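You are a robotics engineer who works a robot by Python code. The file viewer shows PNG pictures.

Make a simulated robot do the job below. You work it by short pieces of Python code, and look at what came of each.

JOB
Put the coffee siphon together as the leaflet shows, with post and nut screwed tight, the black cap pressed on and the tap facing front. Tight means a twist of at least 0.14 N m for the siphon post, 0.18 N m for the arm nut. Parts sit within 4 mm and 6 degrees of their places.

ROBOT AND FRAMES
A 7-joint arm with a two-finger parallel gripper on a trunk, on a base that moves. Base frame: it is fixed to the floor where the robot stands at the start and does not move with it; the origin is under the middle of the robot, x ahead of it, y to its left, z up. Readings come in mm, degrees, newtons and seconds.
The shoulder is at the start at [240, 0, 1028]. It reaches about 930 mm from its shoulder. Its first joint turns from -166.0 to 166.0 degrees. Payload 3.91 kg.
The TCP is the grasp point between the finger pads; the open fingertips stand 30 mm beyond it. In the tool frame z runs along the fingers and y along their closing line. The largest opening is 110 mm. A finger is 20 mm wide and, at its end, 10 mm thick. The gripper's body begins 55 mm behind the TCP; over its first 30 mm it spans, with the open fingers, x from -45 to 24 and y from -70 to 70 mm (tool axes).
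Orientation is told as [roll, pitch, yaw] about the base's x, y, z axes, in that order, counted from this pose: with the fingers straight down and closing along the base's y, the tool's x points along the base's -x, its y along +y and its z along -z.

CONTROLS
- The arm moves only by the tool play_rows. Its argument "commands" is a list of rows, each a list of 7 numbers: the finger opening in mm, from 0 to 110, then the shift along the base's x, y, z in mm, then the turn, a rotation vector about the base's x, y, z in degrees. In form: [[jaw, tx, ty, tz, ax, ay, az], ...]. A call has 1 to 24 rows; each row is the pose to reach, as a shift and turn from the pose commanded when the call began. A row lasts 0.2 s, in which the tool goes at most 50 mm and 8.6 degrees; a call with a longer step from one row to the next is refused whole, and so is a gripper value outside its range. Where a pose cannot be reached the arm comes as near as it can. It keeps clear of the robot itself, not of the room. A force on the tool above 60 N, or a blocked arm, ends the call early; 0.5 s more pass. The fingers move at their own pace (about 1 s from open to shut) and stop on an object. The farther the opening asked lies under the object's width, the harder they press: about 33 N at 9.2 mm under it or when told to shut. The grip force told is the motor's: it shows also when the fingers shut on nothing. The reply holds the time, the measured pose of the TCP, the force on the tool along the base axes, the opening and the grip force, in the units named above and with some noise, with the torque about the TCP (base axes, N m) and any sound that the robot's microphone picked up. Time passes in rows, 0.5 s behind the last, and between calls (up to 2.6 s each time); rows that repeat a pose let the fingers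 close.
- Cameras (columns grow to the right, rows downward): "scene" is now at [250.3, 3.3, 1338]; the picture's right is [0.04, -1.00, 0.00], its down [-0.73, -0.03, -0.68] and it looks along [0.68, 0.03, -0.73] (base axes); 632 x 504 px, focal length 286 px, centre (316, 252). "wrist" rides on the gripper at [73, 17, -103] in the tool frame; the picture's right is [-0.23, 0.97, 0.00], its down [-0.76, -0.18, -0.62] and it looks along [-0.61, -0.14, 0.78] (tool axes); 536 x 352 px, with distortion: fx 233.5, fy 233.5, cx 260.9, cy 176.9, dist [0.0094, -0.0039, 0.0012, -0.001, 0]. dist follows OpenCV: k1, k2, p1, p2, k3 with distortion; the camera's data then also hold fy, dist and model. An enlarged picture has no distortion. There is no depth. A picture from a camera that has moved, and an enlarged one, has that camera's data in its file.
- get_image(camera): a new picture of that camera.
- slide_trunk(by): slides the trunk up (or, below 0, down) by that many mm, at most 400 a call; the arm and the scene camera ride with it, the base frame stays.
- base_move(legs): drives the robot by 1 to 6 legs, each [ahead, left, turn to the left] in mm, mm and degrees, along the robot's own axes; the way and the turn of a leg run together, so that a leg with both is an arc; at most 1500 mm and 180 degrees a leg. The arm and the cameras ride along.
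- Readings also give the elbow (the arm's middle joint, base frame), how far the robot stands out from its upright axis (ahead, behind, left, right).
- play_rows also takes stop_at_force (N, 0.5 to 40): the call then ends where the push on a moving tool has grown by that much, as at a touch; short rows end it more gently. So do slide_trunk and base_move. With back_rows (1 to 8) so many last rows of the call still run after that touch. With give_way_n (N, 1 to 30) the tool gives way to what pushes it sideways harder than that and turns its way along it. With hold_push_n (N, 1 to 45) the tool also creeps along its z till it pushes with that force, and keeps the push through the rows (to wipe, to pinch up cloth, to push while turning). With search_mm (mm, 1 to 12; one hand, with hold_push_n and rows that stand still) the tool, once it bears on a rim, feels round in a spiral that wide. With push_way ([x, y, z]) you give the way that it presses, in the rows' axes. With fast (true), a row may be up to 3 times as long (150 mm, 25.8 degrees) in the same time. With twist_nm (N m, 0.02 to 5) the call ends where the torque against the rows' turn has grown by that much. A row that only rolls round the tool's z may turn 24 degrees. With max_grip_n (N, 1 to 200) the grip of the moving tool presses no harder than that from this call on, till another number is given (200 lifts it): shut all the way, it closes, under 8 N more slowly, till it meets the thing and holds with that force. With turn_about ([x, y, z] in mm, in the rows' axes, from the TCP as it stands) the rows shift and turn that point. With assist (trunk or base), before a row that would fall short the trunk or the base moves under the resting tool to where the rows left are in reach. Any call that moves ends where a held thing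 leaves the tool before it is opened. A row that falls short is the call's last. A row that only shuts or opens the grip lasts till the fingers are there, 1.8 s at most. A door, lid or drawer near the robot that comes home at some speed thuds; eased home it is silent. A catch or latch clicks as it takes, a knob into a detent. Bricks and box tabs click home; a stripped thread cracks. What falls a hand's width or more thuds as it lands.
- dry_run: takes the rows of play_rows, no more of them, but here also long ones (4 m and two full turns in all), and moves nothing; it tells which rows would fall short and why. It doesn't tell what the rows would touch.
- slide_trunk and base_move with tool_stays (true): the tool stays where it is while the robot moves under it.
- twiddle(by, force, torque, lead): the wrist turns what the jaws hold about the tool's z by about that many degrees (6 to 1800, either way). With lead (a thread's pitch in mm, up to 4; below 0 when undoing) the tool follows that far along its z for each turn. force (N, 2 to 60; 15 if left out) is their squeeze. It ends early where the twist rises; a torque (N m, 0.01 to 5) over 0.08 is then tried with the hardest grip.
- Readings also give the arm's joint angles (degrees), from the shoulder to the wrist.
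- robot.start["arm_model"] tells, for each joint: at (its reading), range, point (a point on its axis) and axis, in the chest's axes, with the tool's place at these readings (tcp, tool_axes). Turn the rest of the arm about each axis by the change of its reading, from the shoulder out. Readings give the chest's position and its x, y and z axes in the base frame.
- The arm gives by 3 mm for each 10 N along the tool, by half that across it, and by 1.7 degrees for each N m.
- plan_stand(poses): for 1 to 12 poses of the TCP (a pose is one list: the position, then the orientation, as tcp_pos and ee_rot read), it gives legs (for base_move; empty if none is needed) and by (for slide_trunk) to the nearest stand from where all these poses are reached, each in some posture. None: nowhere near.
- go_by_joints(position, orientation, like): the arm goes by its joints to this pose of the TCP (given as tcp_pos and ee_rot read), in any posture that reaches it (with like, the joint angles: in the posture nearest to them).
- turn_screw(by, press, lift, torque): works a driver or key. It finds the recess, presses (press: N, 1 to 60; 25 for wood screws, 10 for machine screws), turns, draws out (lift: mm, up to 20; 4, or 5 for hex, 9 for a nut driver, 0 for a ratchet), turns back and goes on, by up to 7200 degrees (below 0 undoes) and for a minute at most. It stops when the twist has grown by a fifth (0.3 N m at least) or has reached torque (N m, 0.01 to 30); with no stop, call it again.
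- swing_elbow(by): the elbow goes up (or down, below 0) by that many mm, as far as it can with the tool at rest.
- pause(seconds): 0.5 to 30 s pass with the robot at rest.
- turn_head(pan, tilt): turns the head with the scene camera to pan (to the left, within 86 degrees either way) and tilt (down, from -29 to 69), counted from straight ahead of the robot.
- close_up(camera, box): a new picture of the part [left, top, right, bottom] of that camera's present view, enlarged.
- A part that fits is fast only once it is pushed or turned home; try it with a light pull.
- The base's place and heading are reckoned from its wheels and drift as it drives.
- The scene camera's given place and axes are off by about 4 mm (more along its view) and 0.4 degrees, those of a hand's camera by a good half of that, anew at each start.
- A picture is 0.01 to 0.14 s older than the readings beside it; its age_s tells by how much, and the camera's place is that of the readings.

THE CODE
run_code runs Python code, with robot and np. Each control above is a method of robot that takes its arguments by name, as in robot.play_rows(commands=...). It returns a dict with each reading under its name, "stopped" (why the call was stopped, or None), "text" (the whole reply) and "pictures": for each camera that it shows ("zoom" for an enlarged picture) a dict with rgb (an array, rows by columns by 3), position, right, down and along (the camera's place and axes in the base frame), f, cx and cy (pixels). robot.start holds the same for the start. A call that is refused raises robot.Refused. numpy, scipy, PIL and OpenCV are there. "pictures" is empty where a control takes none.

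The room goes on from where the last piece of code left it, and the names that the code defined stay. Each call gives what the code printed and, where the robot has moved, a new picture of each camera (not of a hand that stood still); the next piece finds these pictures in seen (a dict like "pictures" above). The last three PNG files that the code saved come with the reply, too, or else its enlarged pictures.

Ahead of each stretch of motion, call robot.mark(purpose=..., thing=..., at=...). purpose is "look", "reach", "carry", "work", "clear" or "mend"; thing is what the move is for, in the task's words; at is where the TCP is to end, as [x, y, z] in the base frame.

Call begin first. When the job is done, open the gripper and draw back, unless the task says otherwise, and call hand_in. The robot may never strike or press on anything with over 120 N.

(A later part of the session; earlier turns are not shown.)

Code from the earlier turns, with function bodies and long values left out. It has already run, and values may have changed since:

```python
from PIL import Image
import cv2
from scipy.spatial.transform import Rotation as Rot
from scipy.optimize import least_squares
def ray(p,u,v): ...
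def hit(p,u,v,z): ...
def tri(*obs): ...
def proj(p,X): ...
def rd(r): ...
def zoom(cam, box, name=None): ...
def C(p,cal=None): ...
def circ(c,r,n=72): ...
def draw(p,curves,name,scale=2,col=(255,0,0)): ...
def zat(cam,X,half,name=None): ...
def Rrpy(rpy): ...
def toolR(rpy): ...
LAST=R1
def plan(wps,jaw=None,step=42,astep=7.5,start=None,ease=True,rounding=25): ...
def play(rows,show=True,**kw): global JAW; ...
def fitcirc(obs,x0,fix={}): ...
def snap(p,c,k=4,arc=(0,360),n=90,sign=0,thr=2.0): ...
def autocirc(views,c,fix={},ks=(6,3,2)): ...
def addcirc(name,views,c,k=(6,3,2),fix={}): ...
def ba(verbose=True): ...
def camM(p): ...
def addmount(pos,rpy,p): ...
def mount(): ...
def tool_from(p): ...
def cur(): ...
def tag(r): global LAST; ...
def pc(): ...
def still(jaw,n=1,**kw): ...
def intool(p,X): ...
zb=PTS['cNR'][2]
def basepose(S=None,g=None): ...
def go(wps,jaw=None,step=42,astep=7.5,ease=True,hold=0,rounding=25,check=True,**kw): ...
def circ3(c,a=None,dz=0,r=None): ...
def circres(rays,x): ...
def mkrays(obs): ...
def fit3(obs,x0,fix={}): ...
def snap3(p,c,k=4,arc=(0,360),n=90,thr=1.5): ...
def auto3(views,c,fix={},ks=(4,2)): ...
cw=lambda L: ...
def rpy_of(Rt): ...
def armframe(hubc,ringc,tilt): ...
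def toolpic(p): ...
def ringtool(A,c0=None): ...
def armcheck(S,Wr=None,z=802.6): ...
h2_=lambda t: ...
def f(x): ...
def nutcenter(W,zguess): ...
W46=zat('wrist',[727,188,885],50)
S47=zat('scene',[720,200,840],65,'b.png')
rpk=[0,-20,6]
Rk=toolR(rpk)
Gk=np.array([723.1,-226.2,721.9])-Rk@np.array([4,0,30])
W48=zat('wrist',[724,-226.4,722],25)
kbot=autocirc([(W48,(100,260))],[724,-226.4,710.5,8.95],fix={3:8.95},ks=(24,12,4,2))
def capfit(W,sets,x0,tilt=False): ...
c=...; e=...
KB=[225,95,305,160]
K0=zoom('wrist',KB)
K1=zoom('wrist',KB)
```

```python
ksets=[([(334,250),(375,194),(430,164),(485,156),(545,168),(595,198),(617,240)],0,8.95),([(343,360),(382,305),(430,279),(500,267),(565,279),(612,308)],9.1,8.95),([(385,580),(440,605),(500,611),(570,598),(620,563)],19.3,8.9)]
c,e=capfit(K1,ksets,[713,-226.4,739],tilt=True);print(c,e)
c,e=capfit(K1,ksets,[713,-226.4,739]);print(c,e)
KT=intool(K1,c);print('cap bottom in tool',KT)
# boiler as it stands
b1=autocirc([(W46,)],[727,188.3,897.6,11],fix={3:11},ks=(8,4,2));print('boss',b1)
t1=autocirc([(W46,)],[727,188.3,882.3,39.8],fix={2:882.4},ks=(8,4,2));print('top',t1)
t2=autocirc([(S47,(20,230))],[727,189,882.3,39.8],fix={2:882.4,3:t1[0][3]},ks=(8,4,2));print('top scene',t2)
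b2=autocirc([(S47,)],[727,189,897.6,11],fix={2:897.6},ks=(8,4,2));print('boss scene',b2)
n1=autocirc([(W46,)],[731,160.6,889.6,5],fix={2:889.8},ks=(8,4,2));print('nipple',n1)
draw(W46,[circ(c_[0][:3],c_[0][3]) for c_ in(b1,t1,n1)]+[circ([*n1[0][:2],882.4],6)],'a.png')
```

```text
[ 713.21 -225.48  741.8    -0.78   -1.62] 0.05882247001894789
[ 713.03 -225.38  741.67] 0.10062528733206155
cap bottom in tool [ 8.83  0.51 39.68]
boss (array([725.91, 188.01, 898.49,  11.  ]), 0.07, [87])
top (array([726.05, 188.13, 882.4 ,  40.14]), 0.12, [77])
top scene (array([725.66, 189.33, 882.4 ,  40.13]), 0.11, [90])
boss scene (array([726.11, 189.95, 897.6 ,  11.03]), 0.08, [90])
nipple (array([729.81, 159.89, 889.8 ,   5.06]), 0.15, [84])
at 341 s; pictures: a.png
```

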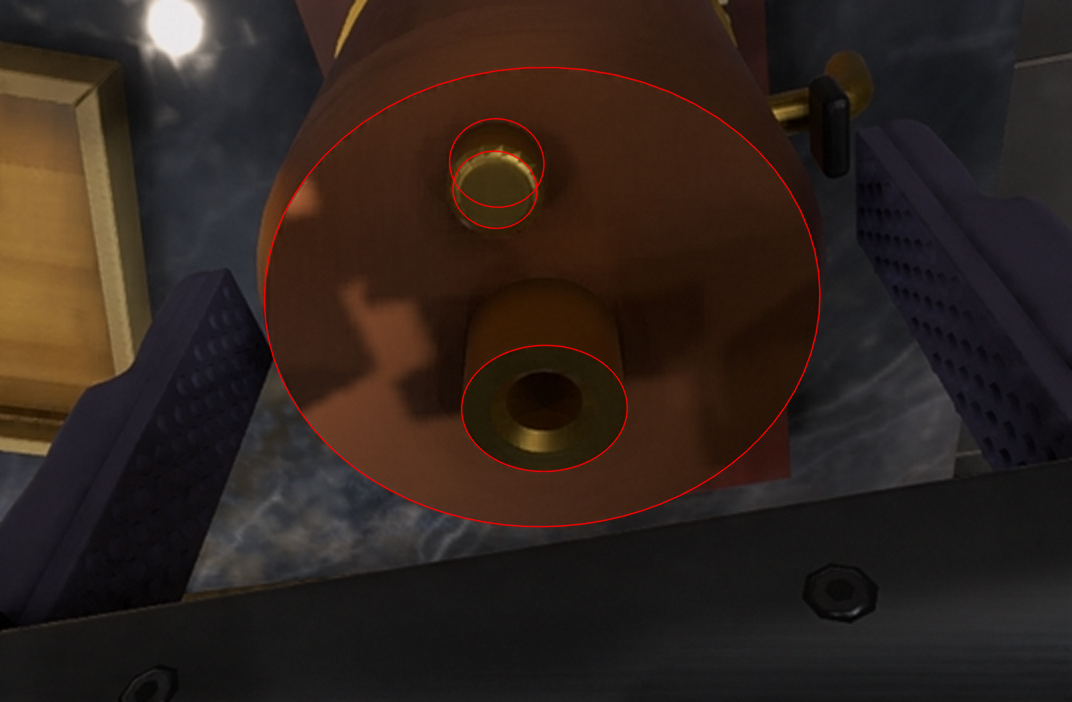

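```python
rpn=[0,-20.1,98.3];Rn=toolR(rpn)
KT=np.array([8.5,0.4,40.3])
Hn=np.array([729.8,160.2,899])-Rn@KT;print(Hn)
p0,r0=cur()
r=go([([700,-226,885],[0,-20.1,10]),([735,-40,955],[0,-20.1,60]),(Hn+[0,0,22],rpn),(Hn,rpn)],jaw=0,step=38,rounding=20,hold=1)
p=pc()
K2=zoom('wrist',KB);W49=zoom('wrist',[200,45,330,160]);S49=zat('scene',[729,165,895],25)
Image.fromarray(cv2.resize(W49['rgb'],None,fx=2,fy=2,interpolation=cv2.INTER_CUBIC)).save('a.png')
Image.fromarray(cv2.resize(K2['rgb'],None,fx=2,fy=2,interpolation=cv2.INTER_CUBIC)).save('b.png')
Image.fromarray(cv2.resize(S49['rgb'],None,fx=2,fy=2,interpolation=cv2.INTER_CUBIC)).save('c.png')
```

```text
[731.04 154.45 939.77]
t 344.5 pos [730.4 153.9 937.4] rot [  0.2 -20.3  98.1] F [-0.6 -0.4 -0.3] T [0.01 0.04 0.03] w 15.9 g 32.8 stop None
   q [-89.3 107.   79.7 128.8  83.8 102.4  42.5] elbow [445.6, 291.4, 1139.1] chest [307.0, -48.8, 1025.1] base [162.6, -54.4, -0.1]
cur [729.87 153.9  937.96] [  0.13 -20.23  98.09]
at 345 s; pictures: scene, wrist, a.png, b.png, c.png
```

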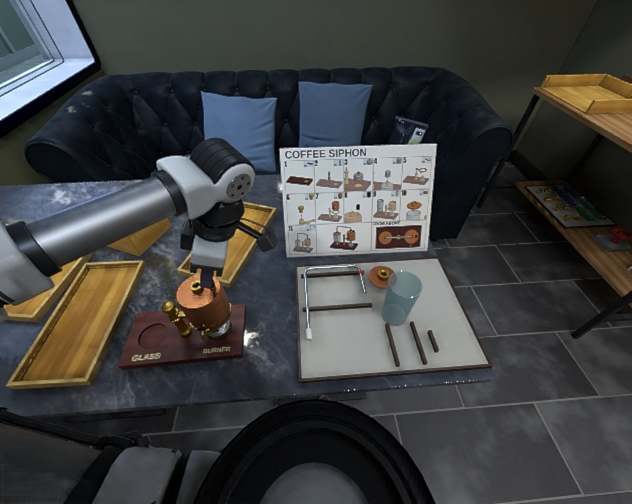

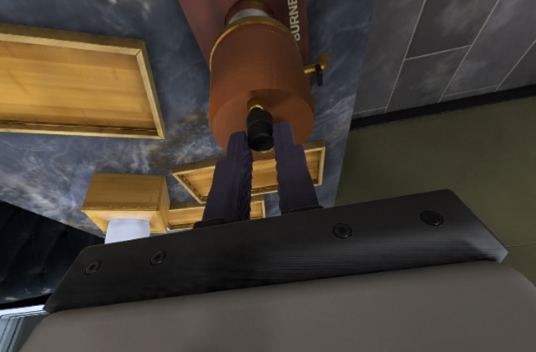

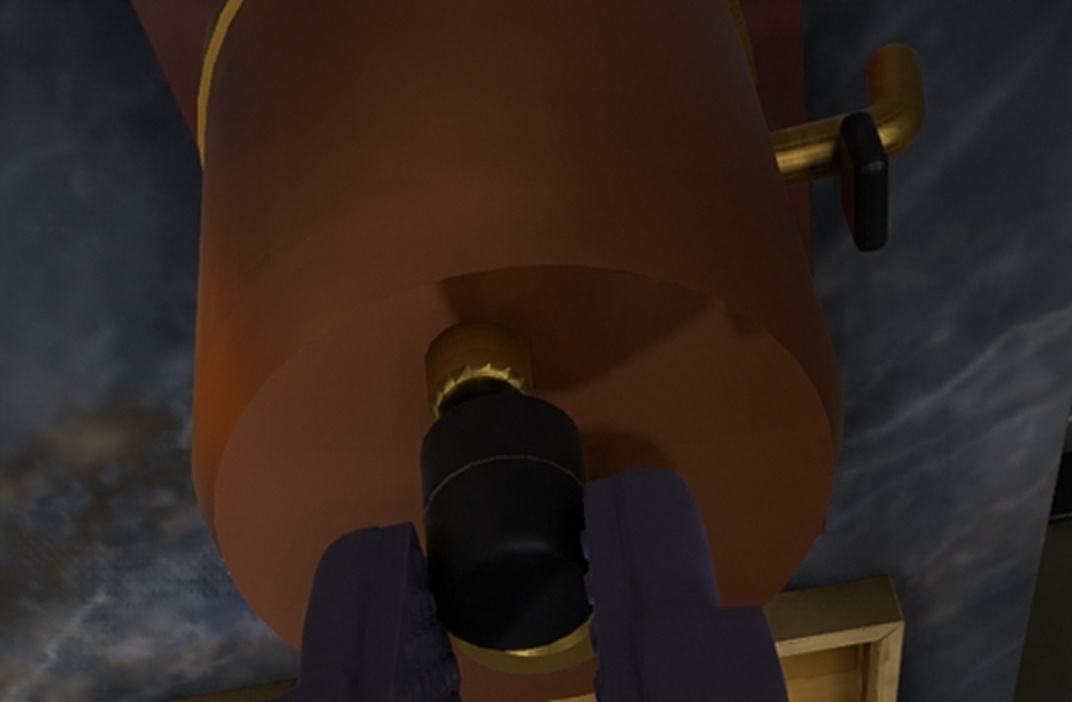

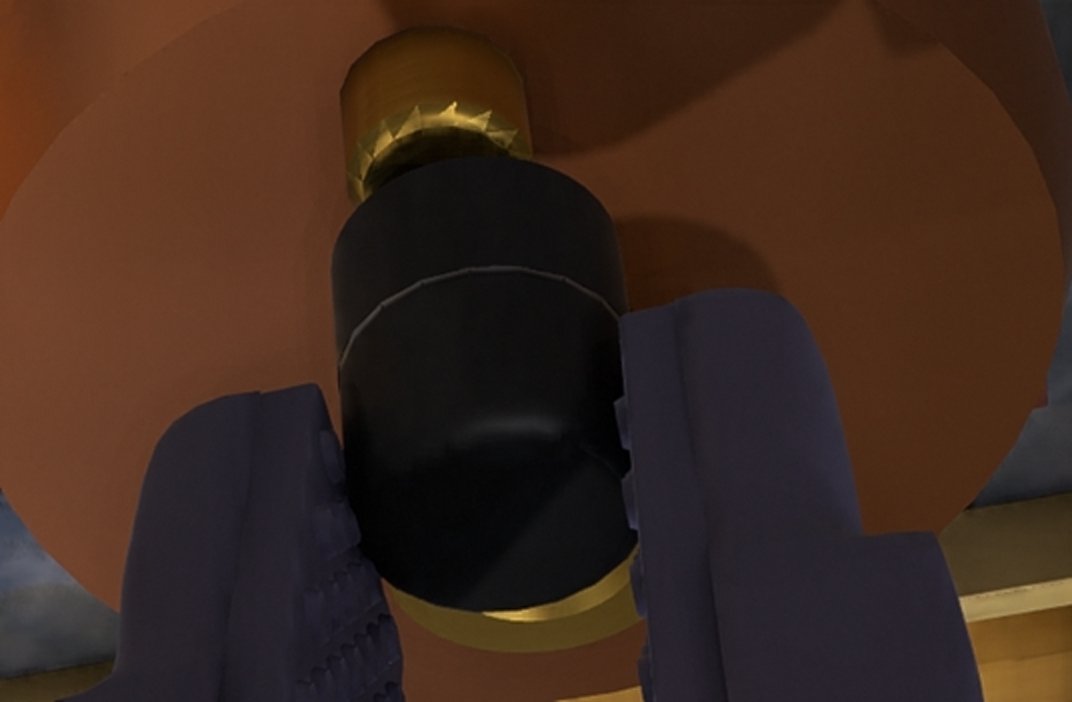

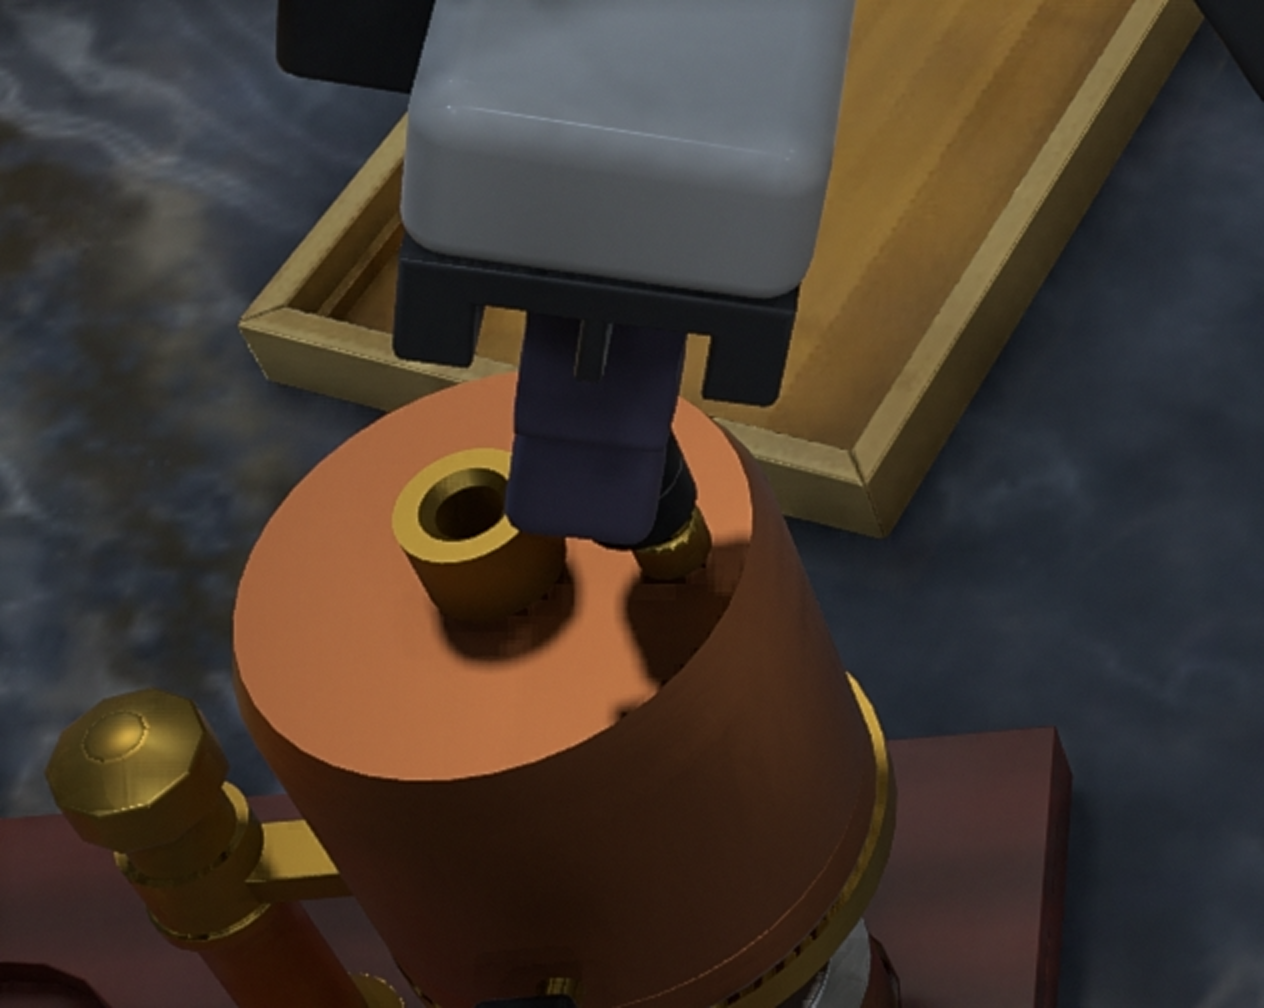

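```python
def pts2(L): return [(h2_(u),h2_(v)) for u,v in L]
nw,e=fitcirc([(K2,pts2([(341,92),(352,65),(380,41),(412,28),(450,28),(490,42),(515,63),(524,85)]))],[730,160,882.4,6],{2:882.4,3:6});print('nipple wrist',nw,e)
nw2,e=fitcirc([(K2,pts2([(341,92),(352,65),(380,41),(412,28),(450,28),(490,42),(515,63),(524,85)]))],[730,160,882.4,6],{2:882.4});print('nipple wrist r free',nw2,e)
tw=autocirc([(W49,)],[726,188.3,882.4,40.1],fix={3:40.1},ks=(6,3,2));print('top wrist',tw)
ts=autocirc([(S49,)],[726,189,882.4,40.1],fix={3:40.1,2:882.4},ks=(6,3,2));print('top scene',ts)
ns,e=fitcirc([(S49,pts2([(637,562),(648,576),(668,580),(690,574),(706,560),(711,546)]))],[730,161,882.4,6],{2:882.4,3:6});print('nipple scene',ns,e)
for z in (895,896,897,898,899):
    a,e=fitcirc([(K2,pts2(ksets[0][0]))],[730,160,z,8.95],{2:z,3:8.95})
    b,e2=fitcirc([(S49,pts2([(597,542),(620,548),(645,546),(670,535),(688,517),(697,497)]))],[730,161,z,8.95],{2:z,3:8.95})
    print(z,a[:2]-nw[:2],round(e,2),b[:2]-ns[:2],round(e2,2))
```

```text
nipple wrist [730.18 159.36 882.4    6.  ] 0.042602629446452156
nipple wrist r free [730.18 159.34 882.4    5.99] 0.04469907700674355
top wrist (array([726.41, 187.38, 881.99,  40.1 ]), 0.1, [56])
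top scene (array([725.62, 189.6 , 882.4 ,  40.07]), 0.17, [81])
nipple scene [729.48 161.84 882.4    6.  ] 0.07818785317904157
895 [-1.62  2.29] 0.04 [-0.03  2.27] 0.04
896 [-1.61  1.39] 0.04 [-0.73  1.8 ] 0.04
897 [-1.59  0.49] 0.06 [-1.42  1.34] 0.04
898 [-1.58 -0.41] 0.08 [-2.11  0.87] 0.04
899 [-1.57 -1.31] 0.1 [-2.81  0.41] 0.04
at 345 s; pictures: none, as the robot has not moved
```

```python
z0=LAST['tcp_pos'][2]
rows=[[0,1.5,-1.1,-z,0,0,0] for z in (1.5,3.5,5,6.5,8,9.5,11,12.5,14,15)]
r=play(rows,stop_at_force=6)
p=pc();print('went down',z0-r['tcp_pos'][2]);print(r['text'].split('\n')[-2:])
K3=zoom('wrist',KB);S50=zat('scene',[729,165,895],25,'b.png')
Image.fromarray(cv2.resize(K3['rgb'],None,fx=2,fy=2,interpolation=cv2.INTER_CUBIC)).save('a.png')
```

```text
t 346.7 pos [733.  153.5 925.5] rot [  0.2 -20.2  98. ] F [ 0.3 -0.9  5.7] T [0.01 0.06 0.01] w 15.9 g 32.9 stop None
   q [-88.7 106.1  81.  129.   85.1 102.1  42. ] elbow [450.4, 298.1, 1128.9] chest [307.0, -48.6, 1022.3] base [162.6, -54.4, -0.1]
cur [731.93 153.6  925.36] [  0.16 -20.23  98.09]
went down 11.899999999999977
['chest axes: [[1.0, 0.0, 0.0003], [0.0, 1.0, 0.0002], [-0.0003, -0.0002, 1.0]]', 'head pan, tilt: [2.4, 47.1]']
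at 347 s; pictures: scene, wrist, b.png, a.png
```

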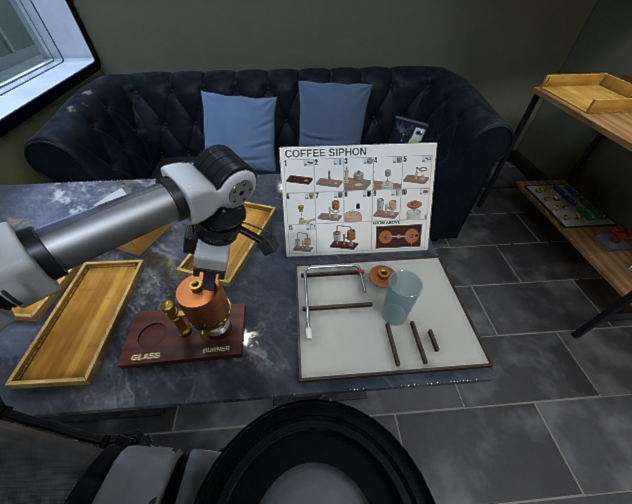

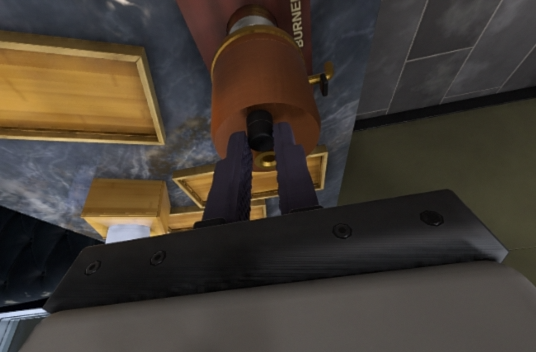

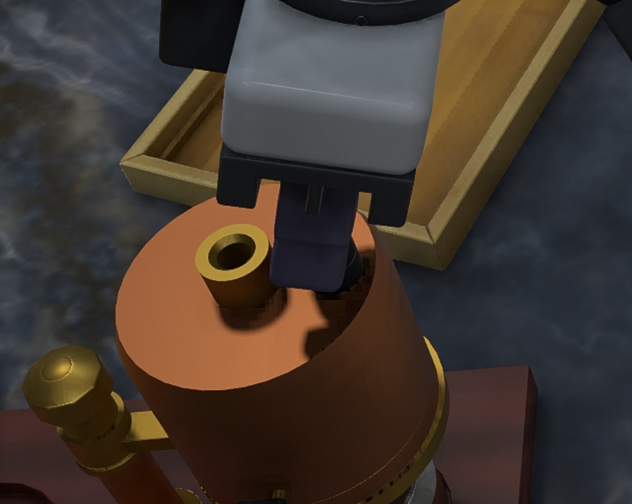

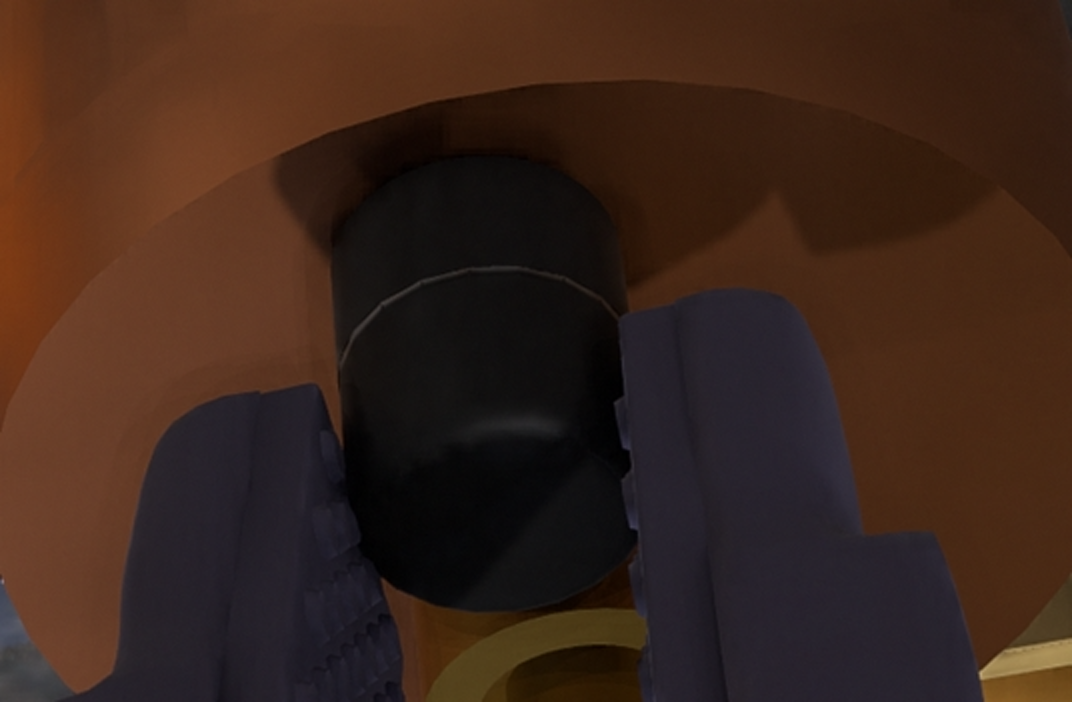

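```python
robot.mark(purpose='work',thing='black cap',at=[732,153.6,923])
def capgap(K,label=''):
    t,_=cur()
    tw=autocirc([(K,(200,360))],[726.3,188,882.4,40.1],fix={3:40.1,2:882.4},ks=(14,6,3))
    cw=autocirc([(K,(215,345))],[*(t+toolR(rpn)@KT),8.95],fix={3:8.95,2:882.4},ks=(5,3,2))
    d=cw[0][:2]-tw[0][:2];print(label,'boiler top',tw,'cap',cw,'radial',np.hypot(*d),'=> gap',(np.hypot(*d)-28.3)*-1/0.9)
capgap(K3)
r=play([[0,0,0,0,0,0,0]]*10,hold_push_n=16,push_way=[0,0,-1])
print(r['text']);p=pc()
K4=zoom('wrist',KB);capgap(K4)
Image.fromarray(cv2.resize(K4['rgb'],None,fx=2,fy=2,interpolation=cv2.INTER_CUBIC)).save('a.png')
```

```text
boiler top (array([726.57, 187.67, 882.4 ,  40.1 ]), 0.05, [63]) cap (array([730.73, 160.94, 882.4 ,   8.95]), 0.11, [54]) radial 27.057966754252604 => gap 1.3800369397193297
t 348.9 pos [732.1 152.1 923.8] rot [  0.  -20.5  98.1] F [-0.8 -2.  15.5] T [0.03 0.05 0.05] w 15.9 g 32.6 stop None
   q [-88.6 106.   81.3 129.2  85.5 102.   41.6] elbow [450.2, 294.4, 1128.2] chest [306.5, -48.8, 1022.3] base [162.6, -54.4, -0.1]
time: 348.9
tcp_pos: [732.1, 152.1, 923.8]
ee_rot: [0.0, -20.5, 98.1]
contact_force: [-0.8, -2.0, 15.5]
mean force: [-0.92, -2.12, 13.88]
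torque: [0.03, 0.05, 0.05]
gripper_width: 15.9
grip_force: 32.6
joint angles: [-88.6, 106.0, 81.3, 129.2, 85.5, 102.0, 41.6]
elbow: [450.2, 294.4, 1128.2]
joints allow a turn about the tool's z of: [130.0, -190.0]
trunk travel left (down, up): [-538.0, 145.0]
robot x, y, heading: [162.6, -54.4, -0.1]
stands out: [629.0, 340.0, 419.0, 340.0]
chest position: [306.5, -48.8, 1022.3]
chest axes: [[1.0, 0.0, 0.001], [0.0, 1.0, 0.0005], [-0.001, -0.0005, 1.0]]
head pan, tilt: [2.4, 47.1]
heard: snap
cur [731.82 151.34 923.31] [ -0.01 -20.55  98.17]
 boiler top (array([724.4 , 188.02, 882.4 ,  40.1 ]), 0.15, [11]) cap (array([730.6 , 157.26, 882.4 ,   8.95]), 0.06, [86]) radial 31.382162474737953 => gap -3.424624971931058
at 349 s; pictures: scene, wrist, a.png
```

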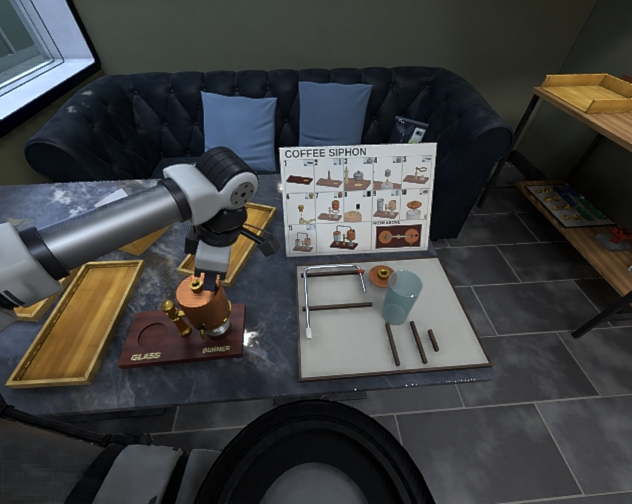

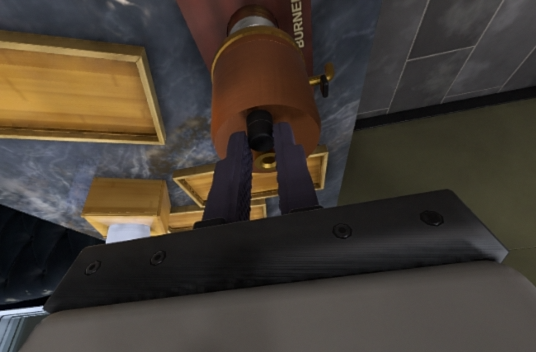

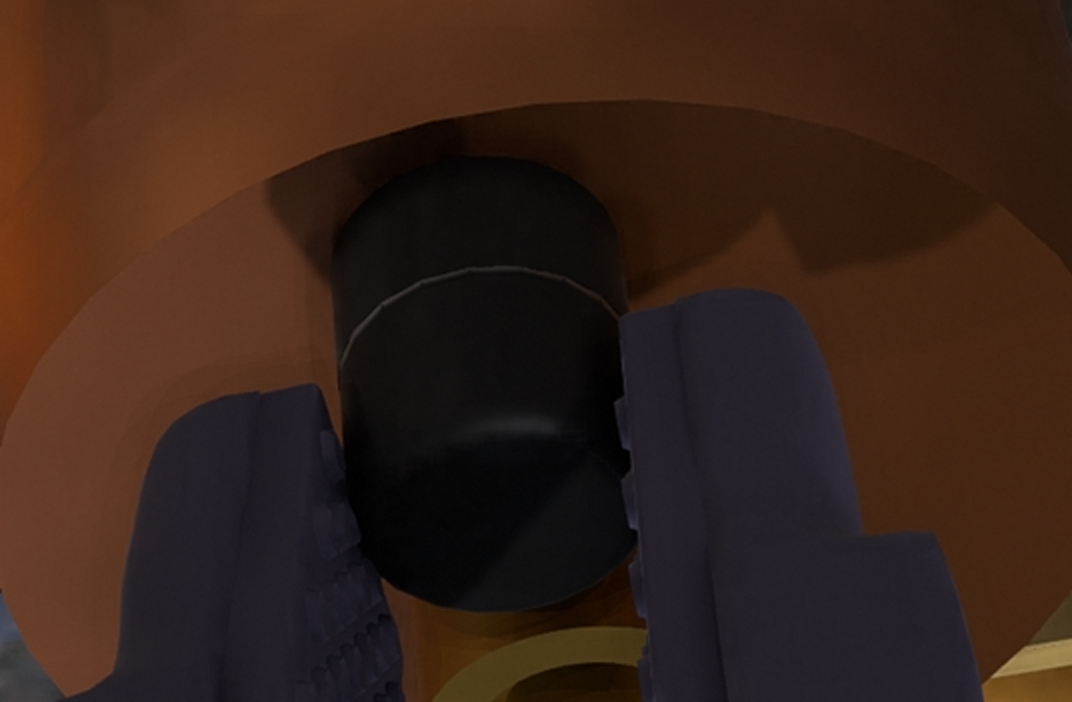

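```python
r=play([[0,0,0,z,0,0,0] for z in (1.2,2.4,3.4,3.4,3.4,3.4)]);print([l for l in r['text'].split('\n') if 'mean' in l or 'heard' in l])
for k in range(4):
    fz=r['mean force'][2]
    if fz<-1.2: break
    dz=float(np.clip((fz+2.2)*0.3,0.5,2))
    r=play([[0,0,0,dz,0,0,0]]*5);print(dz,[l for l in r['text'].split('\n') if 'mean' in l or 'heard' in l])
K5=zoom('wrist',KB)
Image.fromarray(cv2.resize(K5['rgb'],None,fx=2,fy=2,interpolation=cv2.INTER_CUBIC)).save('a.png')
```

```text
t 350.2 pos [732.6 152.5 924. ] rot [  0.2 -20.4  98.1] F [-2.2 -2.8  7.1] T [0.   0.   0.08] w 15.9 g 33.0 stop None
   q [-88.6 106.1  81.2 129.   85.3 102.   41.8] elbow [450.2, 294.4, 1128.2] chest [306.8, -48.7, 1022.2] base [162.6, -54.4, -0.1]
['mean force: [-2.19, -2.72, 7.19]']
t 351.3 pos [732.2 153.3 924.4] rot [  0.1 -20.2  98. ] F [-0.7 -2.2  3.6] T [-0.03 -0.04 -0.02] w 15.9 g 33.1 stop None
   q [-88.8 106.   81.1 129.   85.2 101.9  41.9] elbow [447.7, 297.3, 1126.3] chest [307.1, -48.6, 1022.2] base [162.6, -54.4, -0.1]
2.0 ['mean force: [-0.49, -2.66, 2.53]']
t 352.4 pos [732.2 153.8 924.8] rot [  0.1 -20.   97.9] F [ 0.3 -1.6  0.8] T [-0.1  -0.08  0.01] w 15.9 g 32.7 stop None
   q [-88.9 106.   81.  128.9  85.1 101.9  42.1] elbow [448.9, 295.8, 1126.9] chest [307.2, -48.6, 1022.2] base [162.6, -54.4, -0.1]
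1.419 ['mean force: [0.02, -2.45, 0.62]']
t 353.5 pos [732.2 153.6 924.7] rot [  0.2 -20.1  98. ] F [-0.1 -0.5 -0.5] T [-0.04 -0.05  0.02] w 15.9 g 33.0 stop None
   q [-88.8 106.1  81.1 129.   85.2 101.9  42. ] elbow [449.9, 294.4, 1128.8] chest [307.2, -48.5, 1022.1] base [162.6, -54.4, -0.1]
0.8460000000000001 ['mean force: [-0.17, -1.32, -0.51]']
t 354.6 pos [732.3 153.7 924.9] rot [  0.3 -20.1  98. ] F [ 0.3  0.4 -2.3] T [-0.06 -0.02 -0.01] w 15.9 g 33.5 stop None
   q [-88.8 106.1  81.  128.9  85.1 102.   42.1] elbow [447.4, 295.3, 1126.2] chest [307.3, -48.4, 1022.1] base [162.6, -54.4, -0.1]
0.507 ['mean force: [-0.29, 0.0, -2.53]']
at 355 s; pictures: scene, wrist, a.png
```

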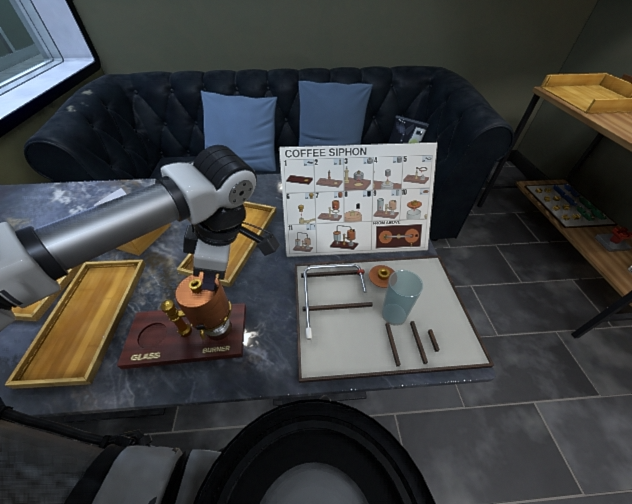

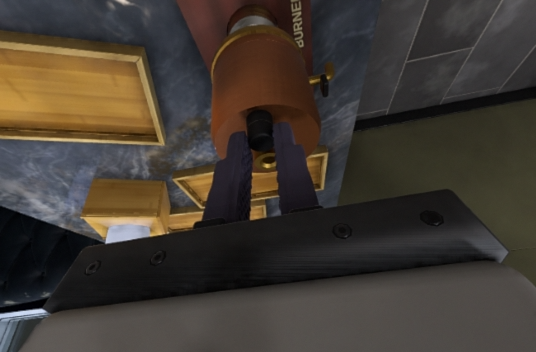

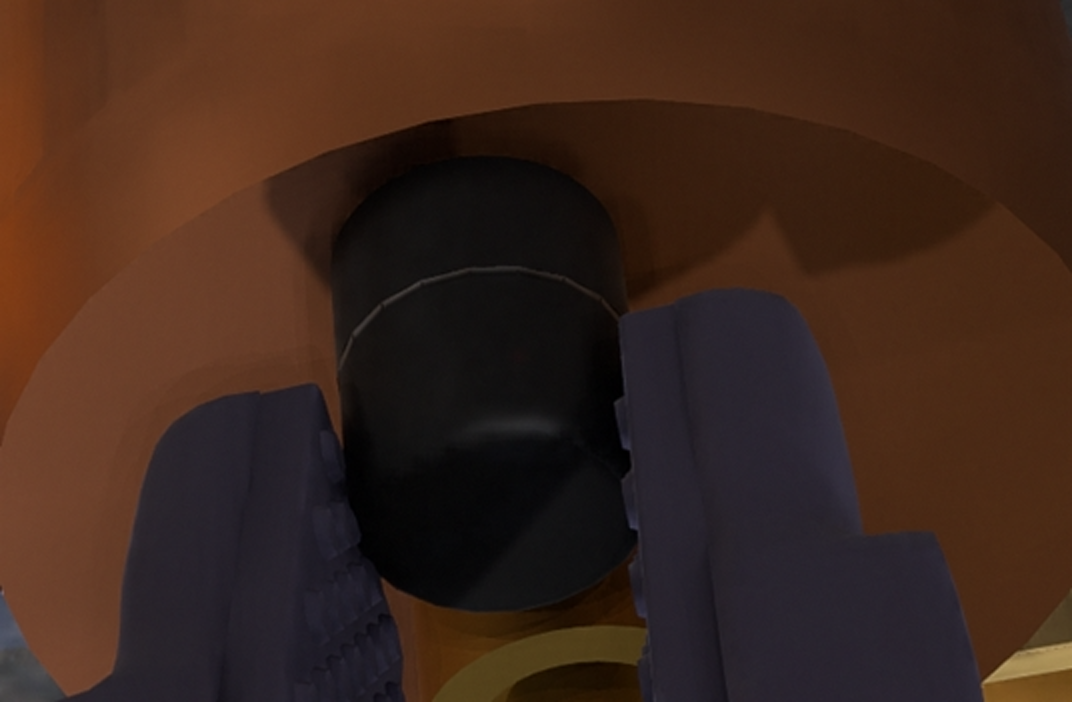

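```python
robot.mark(purpose='clear',thing='black cap',at=[732,145,965])
r=play([[0,0,0,-0.9,0,0,0],[0,0,0,-0.9,0,0,0],[32,0,0,-0.9,0,0,0]])
p0,r0=cur()
robot.mark(purpose='reach',thing='glass',at=[789.5,-225.8,840])
rows=plan([(p0+[1,-10,42],rpn),([789.5,-225.8,935],[0,0,98.3]),([789.5,-225.8,888],[0,0,98.3])],jaw=92,step=42,rounding=18)
for w in rows[:2]: w[0]=32
t=robot.dry_run(commands=rows)['text'];print(len(rows),t)
assert 'every row' in t
r=play(rows+[rows[-1]])
p=pc()
W51=zat('wrist',[789.5,-225.8,805],65)
gt=autocirc([(W51,)],[789.5,-225.8,840.6,36.1],fix={2:840.6},ks=(10,5,2));print('rim',gt)
gb2=autocirc([(W51,(220,340))],[789.5,-225.8,710.8,30.5],fix={2:710.8,0:gt[0][0],1:gt[0][1]},ks=(6,3,2));print('bottom',gb2)
draw(W51,[circ(c_[0][:3],c_[0][3]) for c_ in(gt,gb2)],'a.png')
S51=zat('scene',[720,210,840],75,'b.png')
```

```text
t 355.7 pos [732.4 153.8 924.9] rot [  0.2 -20.1  98. ] F [0.3 0.  0.6] T [-0.03  0.03  0.  ] w 32.1 g 0.0 stop None
   q [-88.8 106.1  81.1 128.9  85.1 102.   42.1] elbow [450.7, 293.4, 1126.4] chest [307.2, -48.5, 1022.2] base [162.6, -54.4, -0.1]
13 every row is in reach
t 358.7 pos [ 788.1 -225.   887.8] rot [-0.2 -0.3 98.3] F [ 0.  -0.2  0. ] T [-0.02 -0.02  0.02] w 91.4 g 0.1 stop None
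   q [-35.9 106.7  88.5 118.8  74.8  83.5  -0.6] elbow [707.9, 126.0, 1128.0] chest [307.2, -48.5, 1022.2] base [162.6, -54.4, -0.1]
cur [ 788.79 -225.07  889.47] [-0.19 -0.19 98.33]
rim (array([ 788.49, -226.04,  840.6 ,   36.06]), 0.19, [84])
bottom (array([ 788.55, -226.04,  710.8 ,   30.02]), 0.31, [81])
at 359 s; pictures: scene, wrist, a.png, b.png
```

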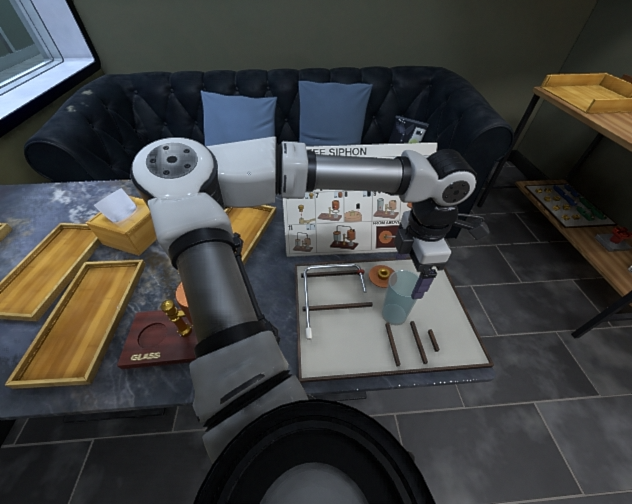

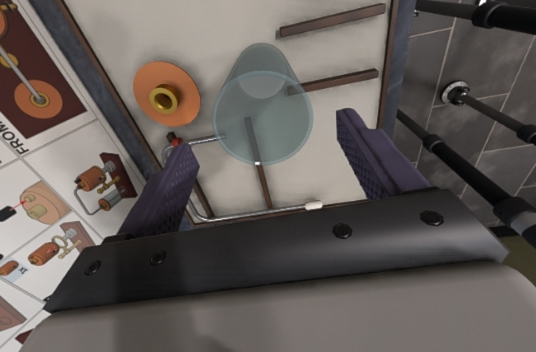

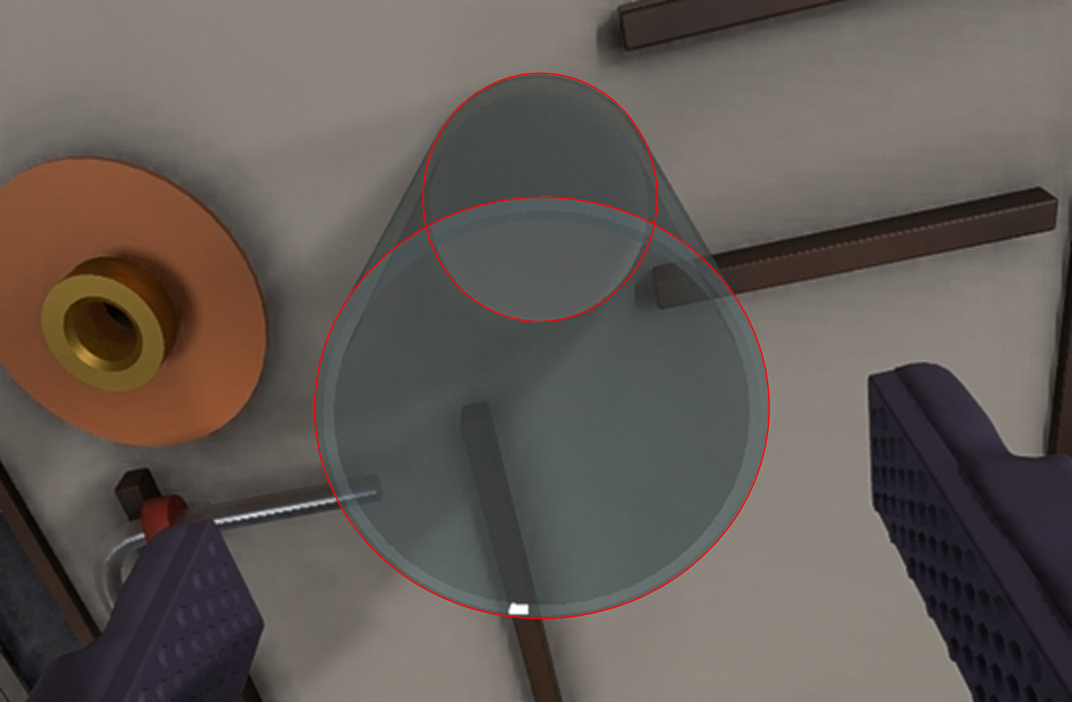

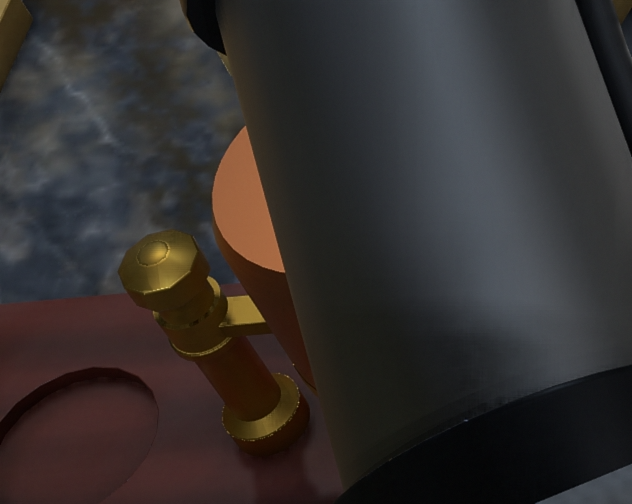

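```python
W51p=zoom('wrist',[150,110,340,235])
r=go([([788.5,-226.2,839],[0,0,98.3])],jaw=88,step=22)
r=still(64.5,2)
pg=pc();GL_DZ=r['tcp_pos'][2]-710.8
GB=[175,30,355,230]
G0=zoom('wrist',GB)
robot.mark(purpose='carry',thing='glass',at=[705.4,336.4,845])
r=play([[64.5,0,0,z,0,0,0] for z in (1.5,4,8,14,20,22,22)])
G1=zoom('wrist',GB)
Image.fromarray(np.hstack([G0['rgb'],G1['rgb']])).save('a.png')
```

```text
t 360.1 pos [ 787.9 -225.9  837.7] rot [-0.1  0.3 98.3] F [ 0.3 -0.5 -0.1] T [-0.01  0.01 -0.01] w 87.5 g 0.1 stop None
   q [-35.1 103.3  94.4 120.1  80.7  79.3  -1.9] elbow [713.5, 123.0, 1102.1] chest [307.3, -48.5, 1022.2] base [162.6, -54.4, -0.1]
t 361.3 pos [ 787.8 -225.8  837.9] rot [-0.1  0.3 98.3] F [-0.7 -0.8 -0.2] T [ 0.   -0.04  0.  ] w 70.9 g 20.0 stop None
   q [-35.1 103.3  94.4 120.1  80.7  79.3  -2. ] elbow [713.5, 123.0, 1102.1] chest [307.2, -48.5, 1022.2] base [162.6, -54.4, -0.1]
cur [ 788.75 -227.14  838.11] [-0.11  0.31 98.34]
t 362.9 pos [ 789.4 -226.9  860.9] rot [-0.1  0.3 98.3] F [ 0.5 -0.5 -0.7] T [0.01 0.   0.  ] w 70.9 g 20.3 stop None
   q [-35.4 104.8  91.7 119.6  77.9  81.   -1.3] elbow [709.9, 124.9, 1113.3] chest [307.3, -48.5, 1022.1] base [162.6, -54.4, -0.1]
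at 363 s; pictures: scene, wrist, a.png
```

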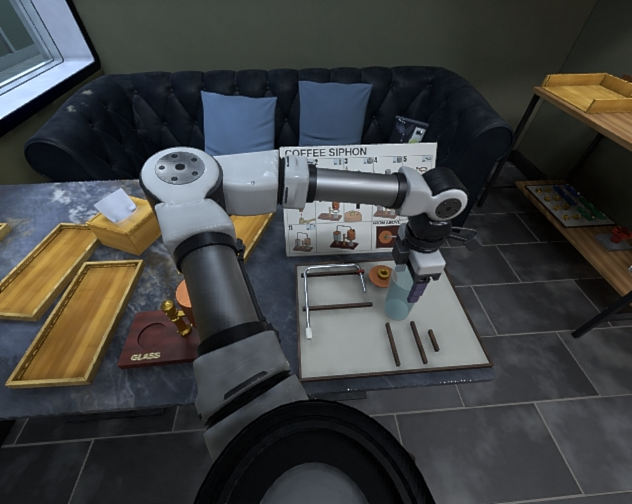

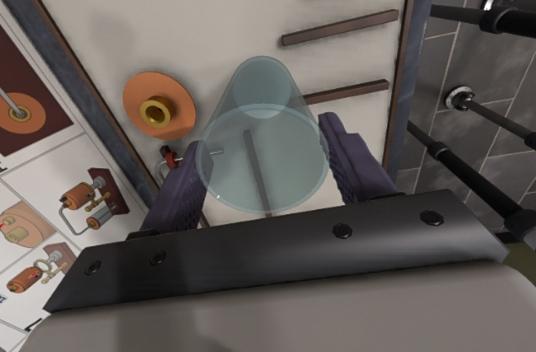

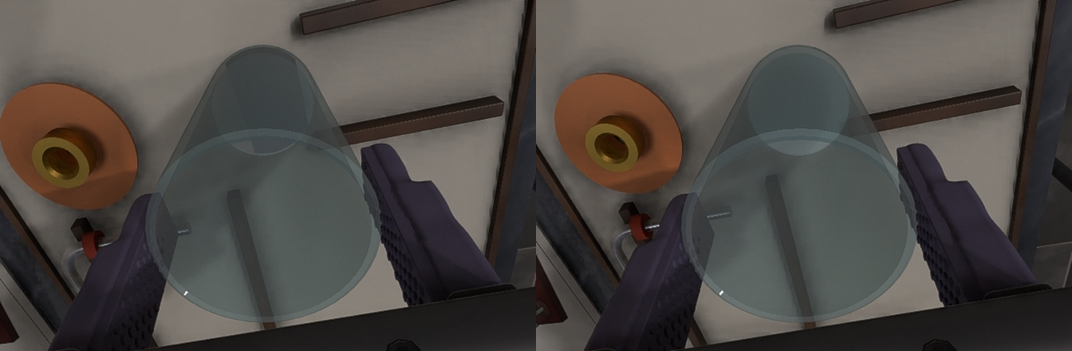

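```python
r=go([([793,-215,905],[0,0,98.3]),([836,90,905],[0,0,98.3]),([830,290,905],[0,0,98.3]),([755,343,895],[0,0,98.3]),([705.4,336.4,885],[0,0,98.3]),([705.4,336.4,860],[0,0,98.3])],jaw=64.5,step=36,rounding=22)
p=pc()
G2=zoom('wrist',GB);W52=zat('wrist',[705.4,336.4,728],50);S52=zat('scene',[705,330,760],60)
Image.fromarray(np.hstack([G1['rgb'],G2['rgb']])).save('c.png')
zbm=p[2]-GL_DZ
draw(W52,[circ([705.4,336.4,zb],31.6),circ([p[0],p[1],zbm],30.2)],'a.png');draw(S52,[circ([705.4,336.4,zb],31.6),circ([p[0],p[1],zbm],30.2)],'b.png')
```

```text
t 367.7 pos [705.5 337.4 856.3] rot [ 0.4 -0.2 98.3] F [-0.2  0.2 -2.5] T [-0.01  0.02  0.01] w 70.9 g 20.1 stop None
   q [-105.3   95.7   88.2  105.8   84.2   90.6   81.1] elbow [347.4, 306.6, 1056.6] chest [307.7, -48.4, 1020.5] base [162.6, -54.4, -0.1]
cur [706.18 337.35 856.13] [ 0.35 -0.14 98.37]
at 368 s; pictures: scene, wrist, c.png, a.png, b.png
```

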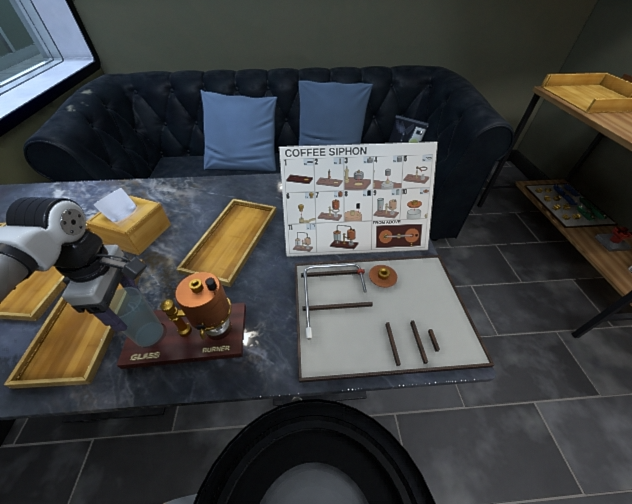

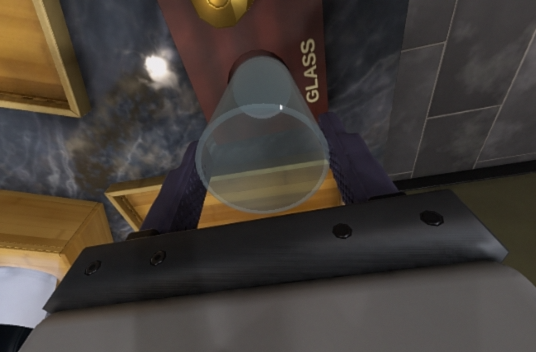

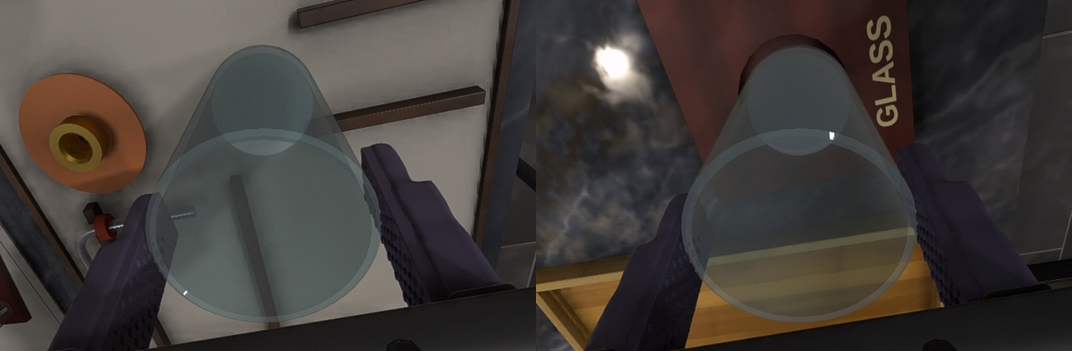

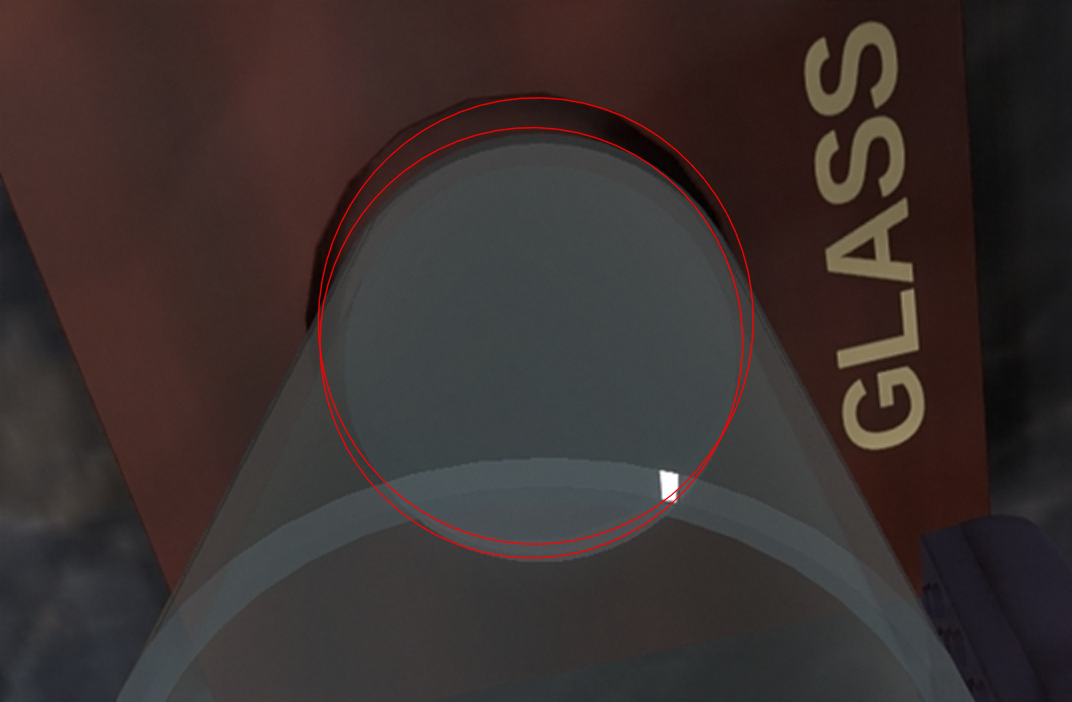

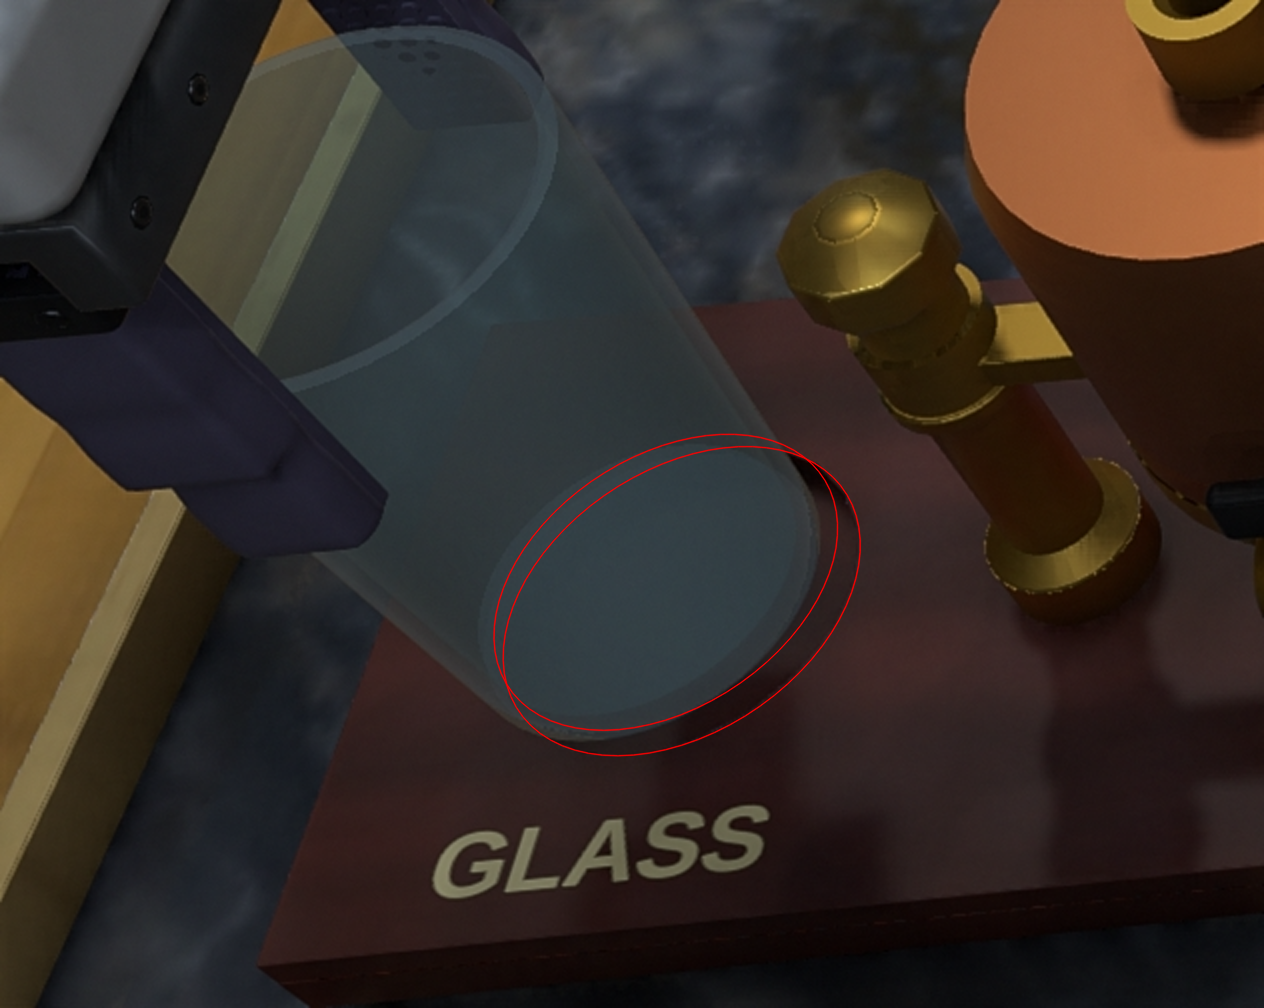

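```python
rw=autocirc([(W52,(235,360))],[707,336,zb,31.6],fix={2:zb,3:31.6},ks=(5,3,2));print('recess wrist',rw)
rs=autocirc([(S52,(190,320))],[705.4,336.6,zb,31.6],fix={2:zb,3:31.6},ks=(3,2));print('recess scene',rs)
for z in (727.5,729,730.5):
    gw,e=fitcirc([(W52,pts2([(535,133),(620,150),(690,200),(450,150),(385,200)]))],[705,338,z,30.2],{2:z,3:30.2})
    gs,e2=fitcirc([(S52,pts2([(820,530),(812,585),(770,650),(700,705),(620,737),(560,740)]))],[705,338,z,30.2],{2:z,3:30.2})
    print(z,gw[:2]-rw[0][:2],round(e,2),gs[:2]-rs[0][:2],round(e2,2))
gtw=autocirc([(G2,)],[p[0],p[1],p[2]+2.5,36.1],fix={3:36.1},ks=(6,3,2));print('rim',gtw)
draw(W52,[circ(rw[0][:3],31.6),circ(gw[:3],30.2)],'a.png');draw(S52,[circ(rs[0][:3],31.6),circ(gs[:3],30.2)],'b.png')
```

```text
recess wrist (array([707.01, 335.7 , 723.19,  31.6 ]), 0.15, [89])
recess scene (array([705.7 , 336.88, 723.19,  31.6 ]), 0.19, [86])
727.5 [-1.56  2.67] 0.09 [-0.97  3.82] 0.17
729 [-1.56  2.39] 0.09 [-1.64  2.93] 0.16
730.5 [-1.57  2.11] 0.11 [-2.31  2.05] 0.15
rim (array([705.92, 336.87, 858.47,  36.1 ]), 0.14, [87])
at 368 s; pictures: a.png, b.png
```

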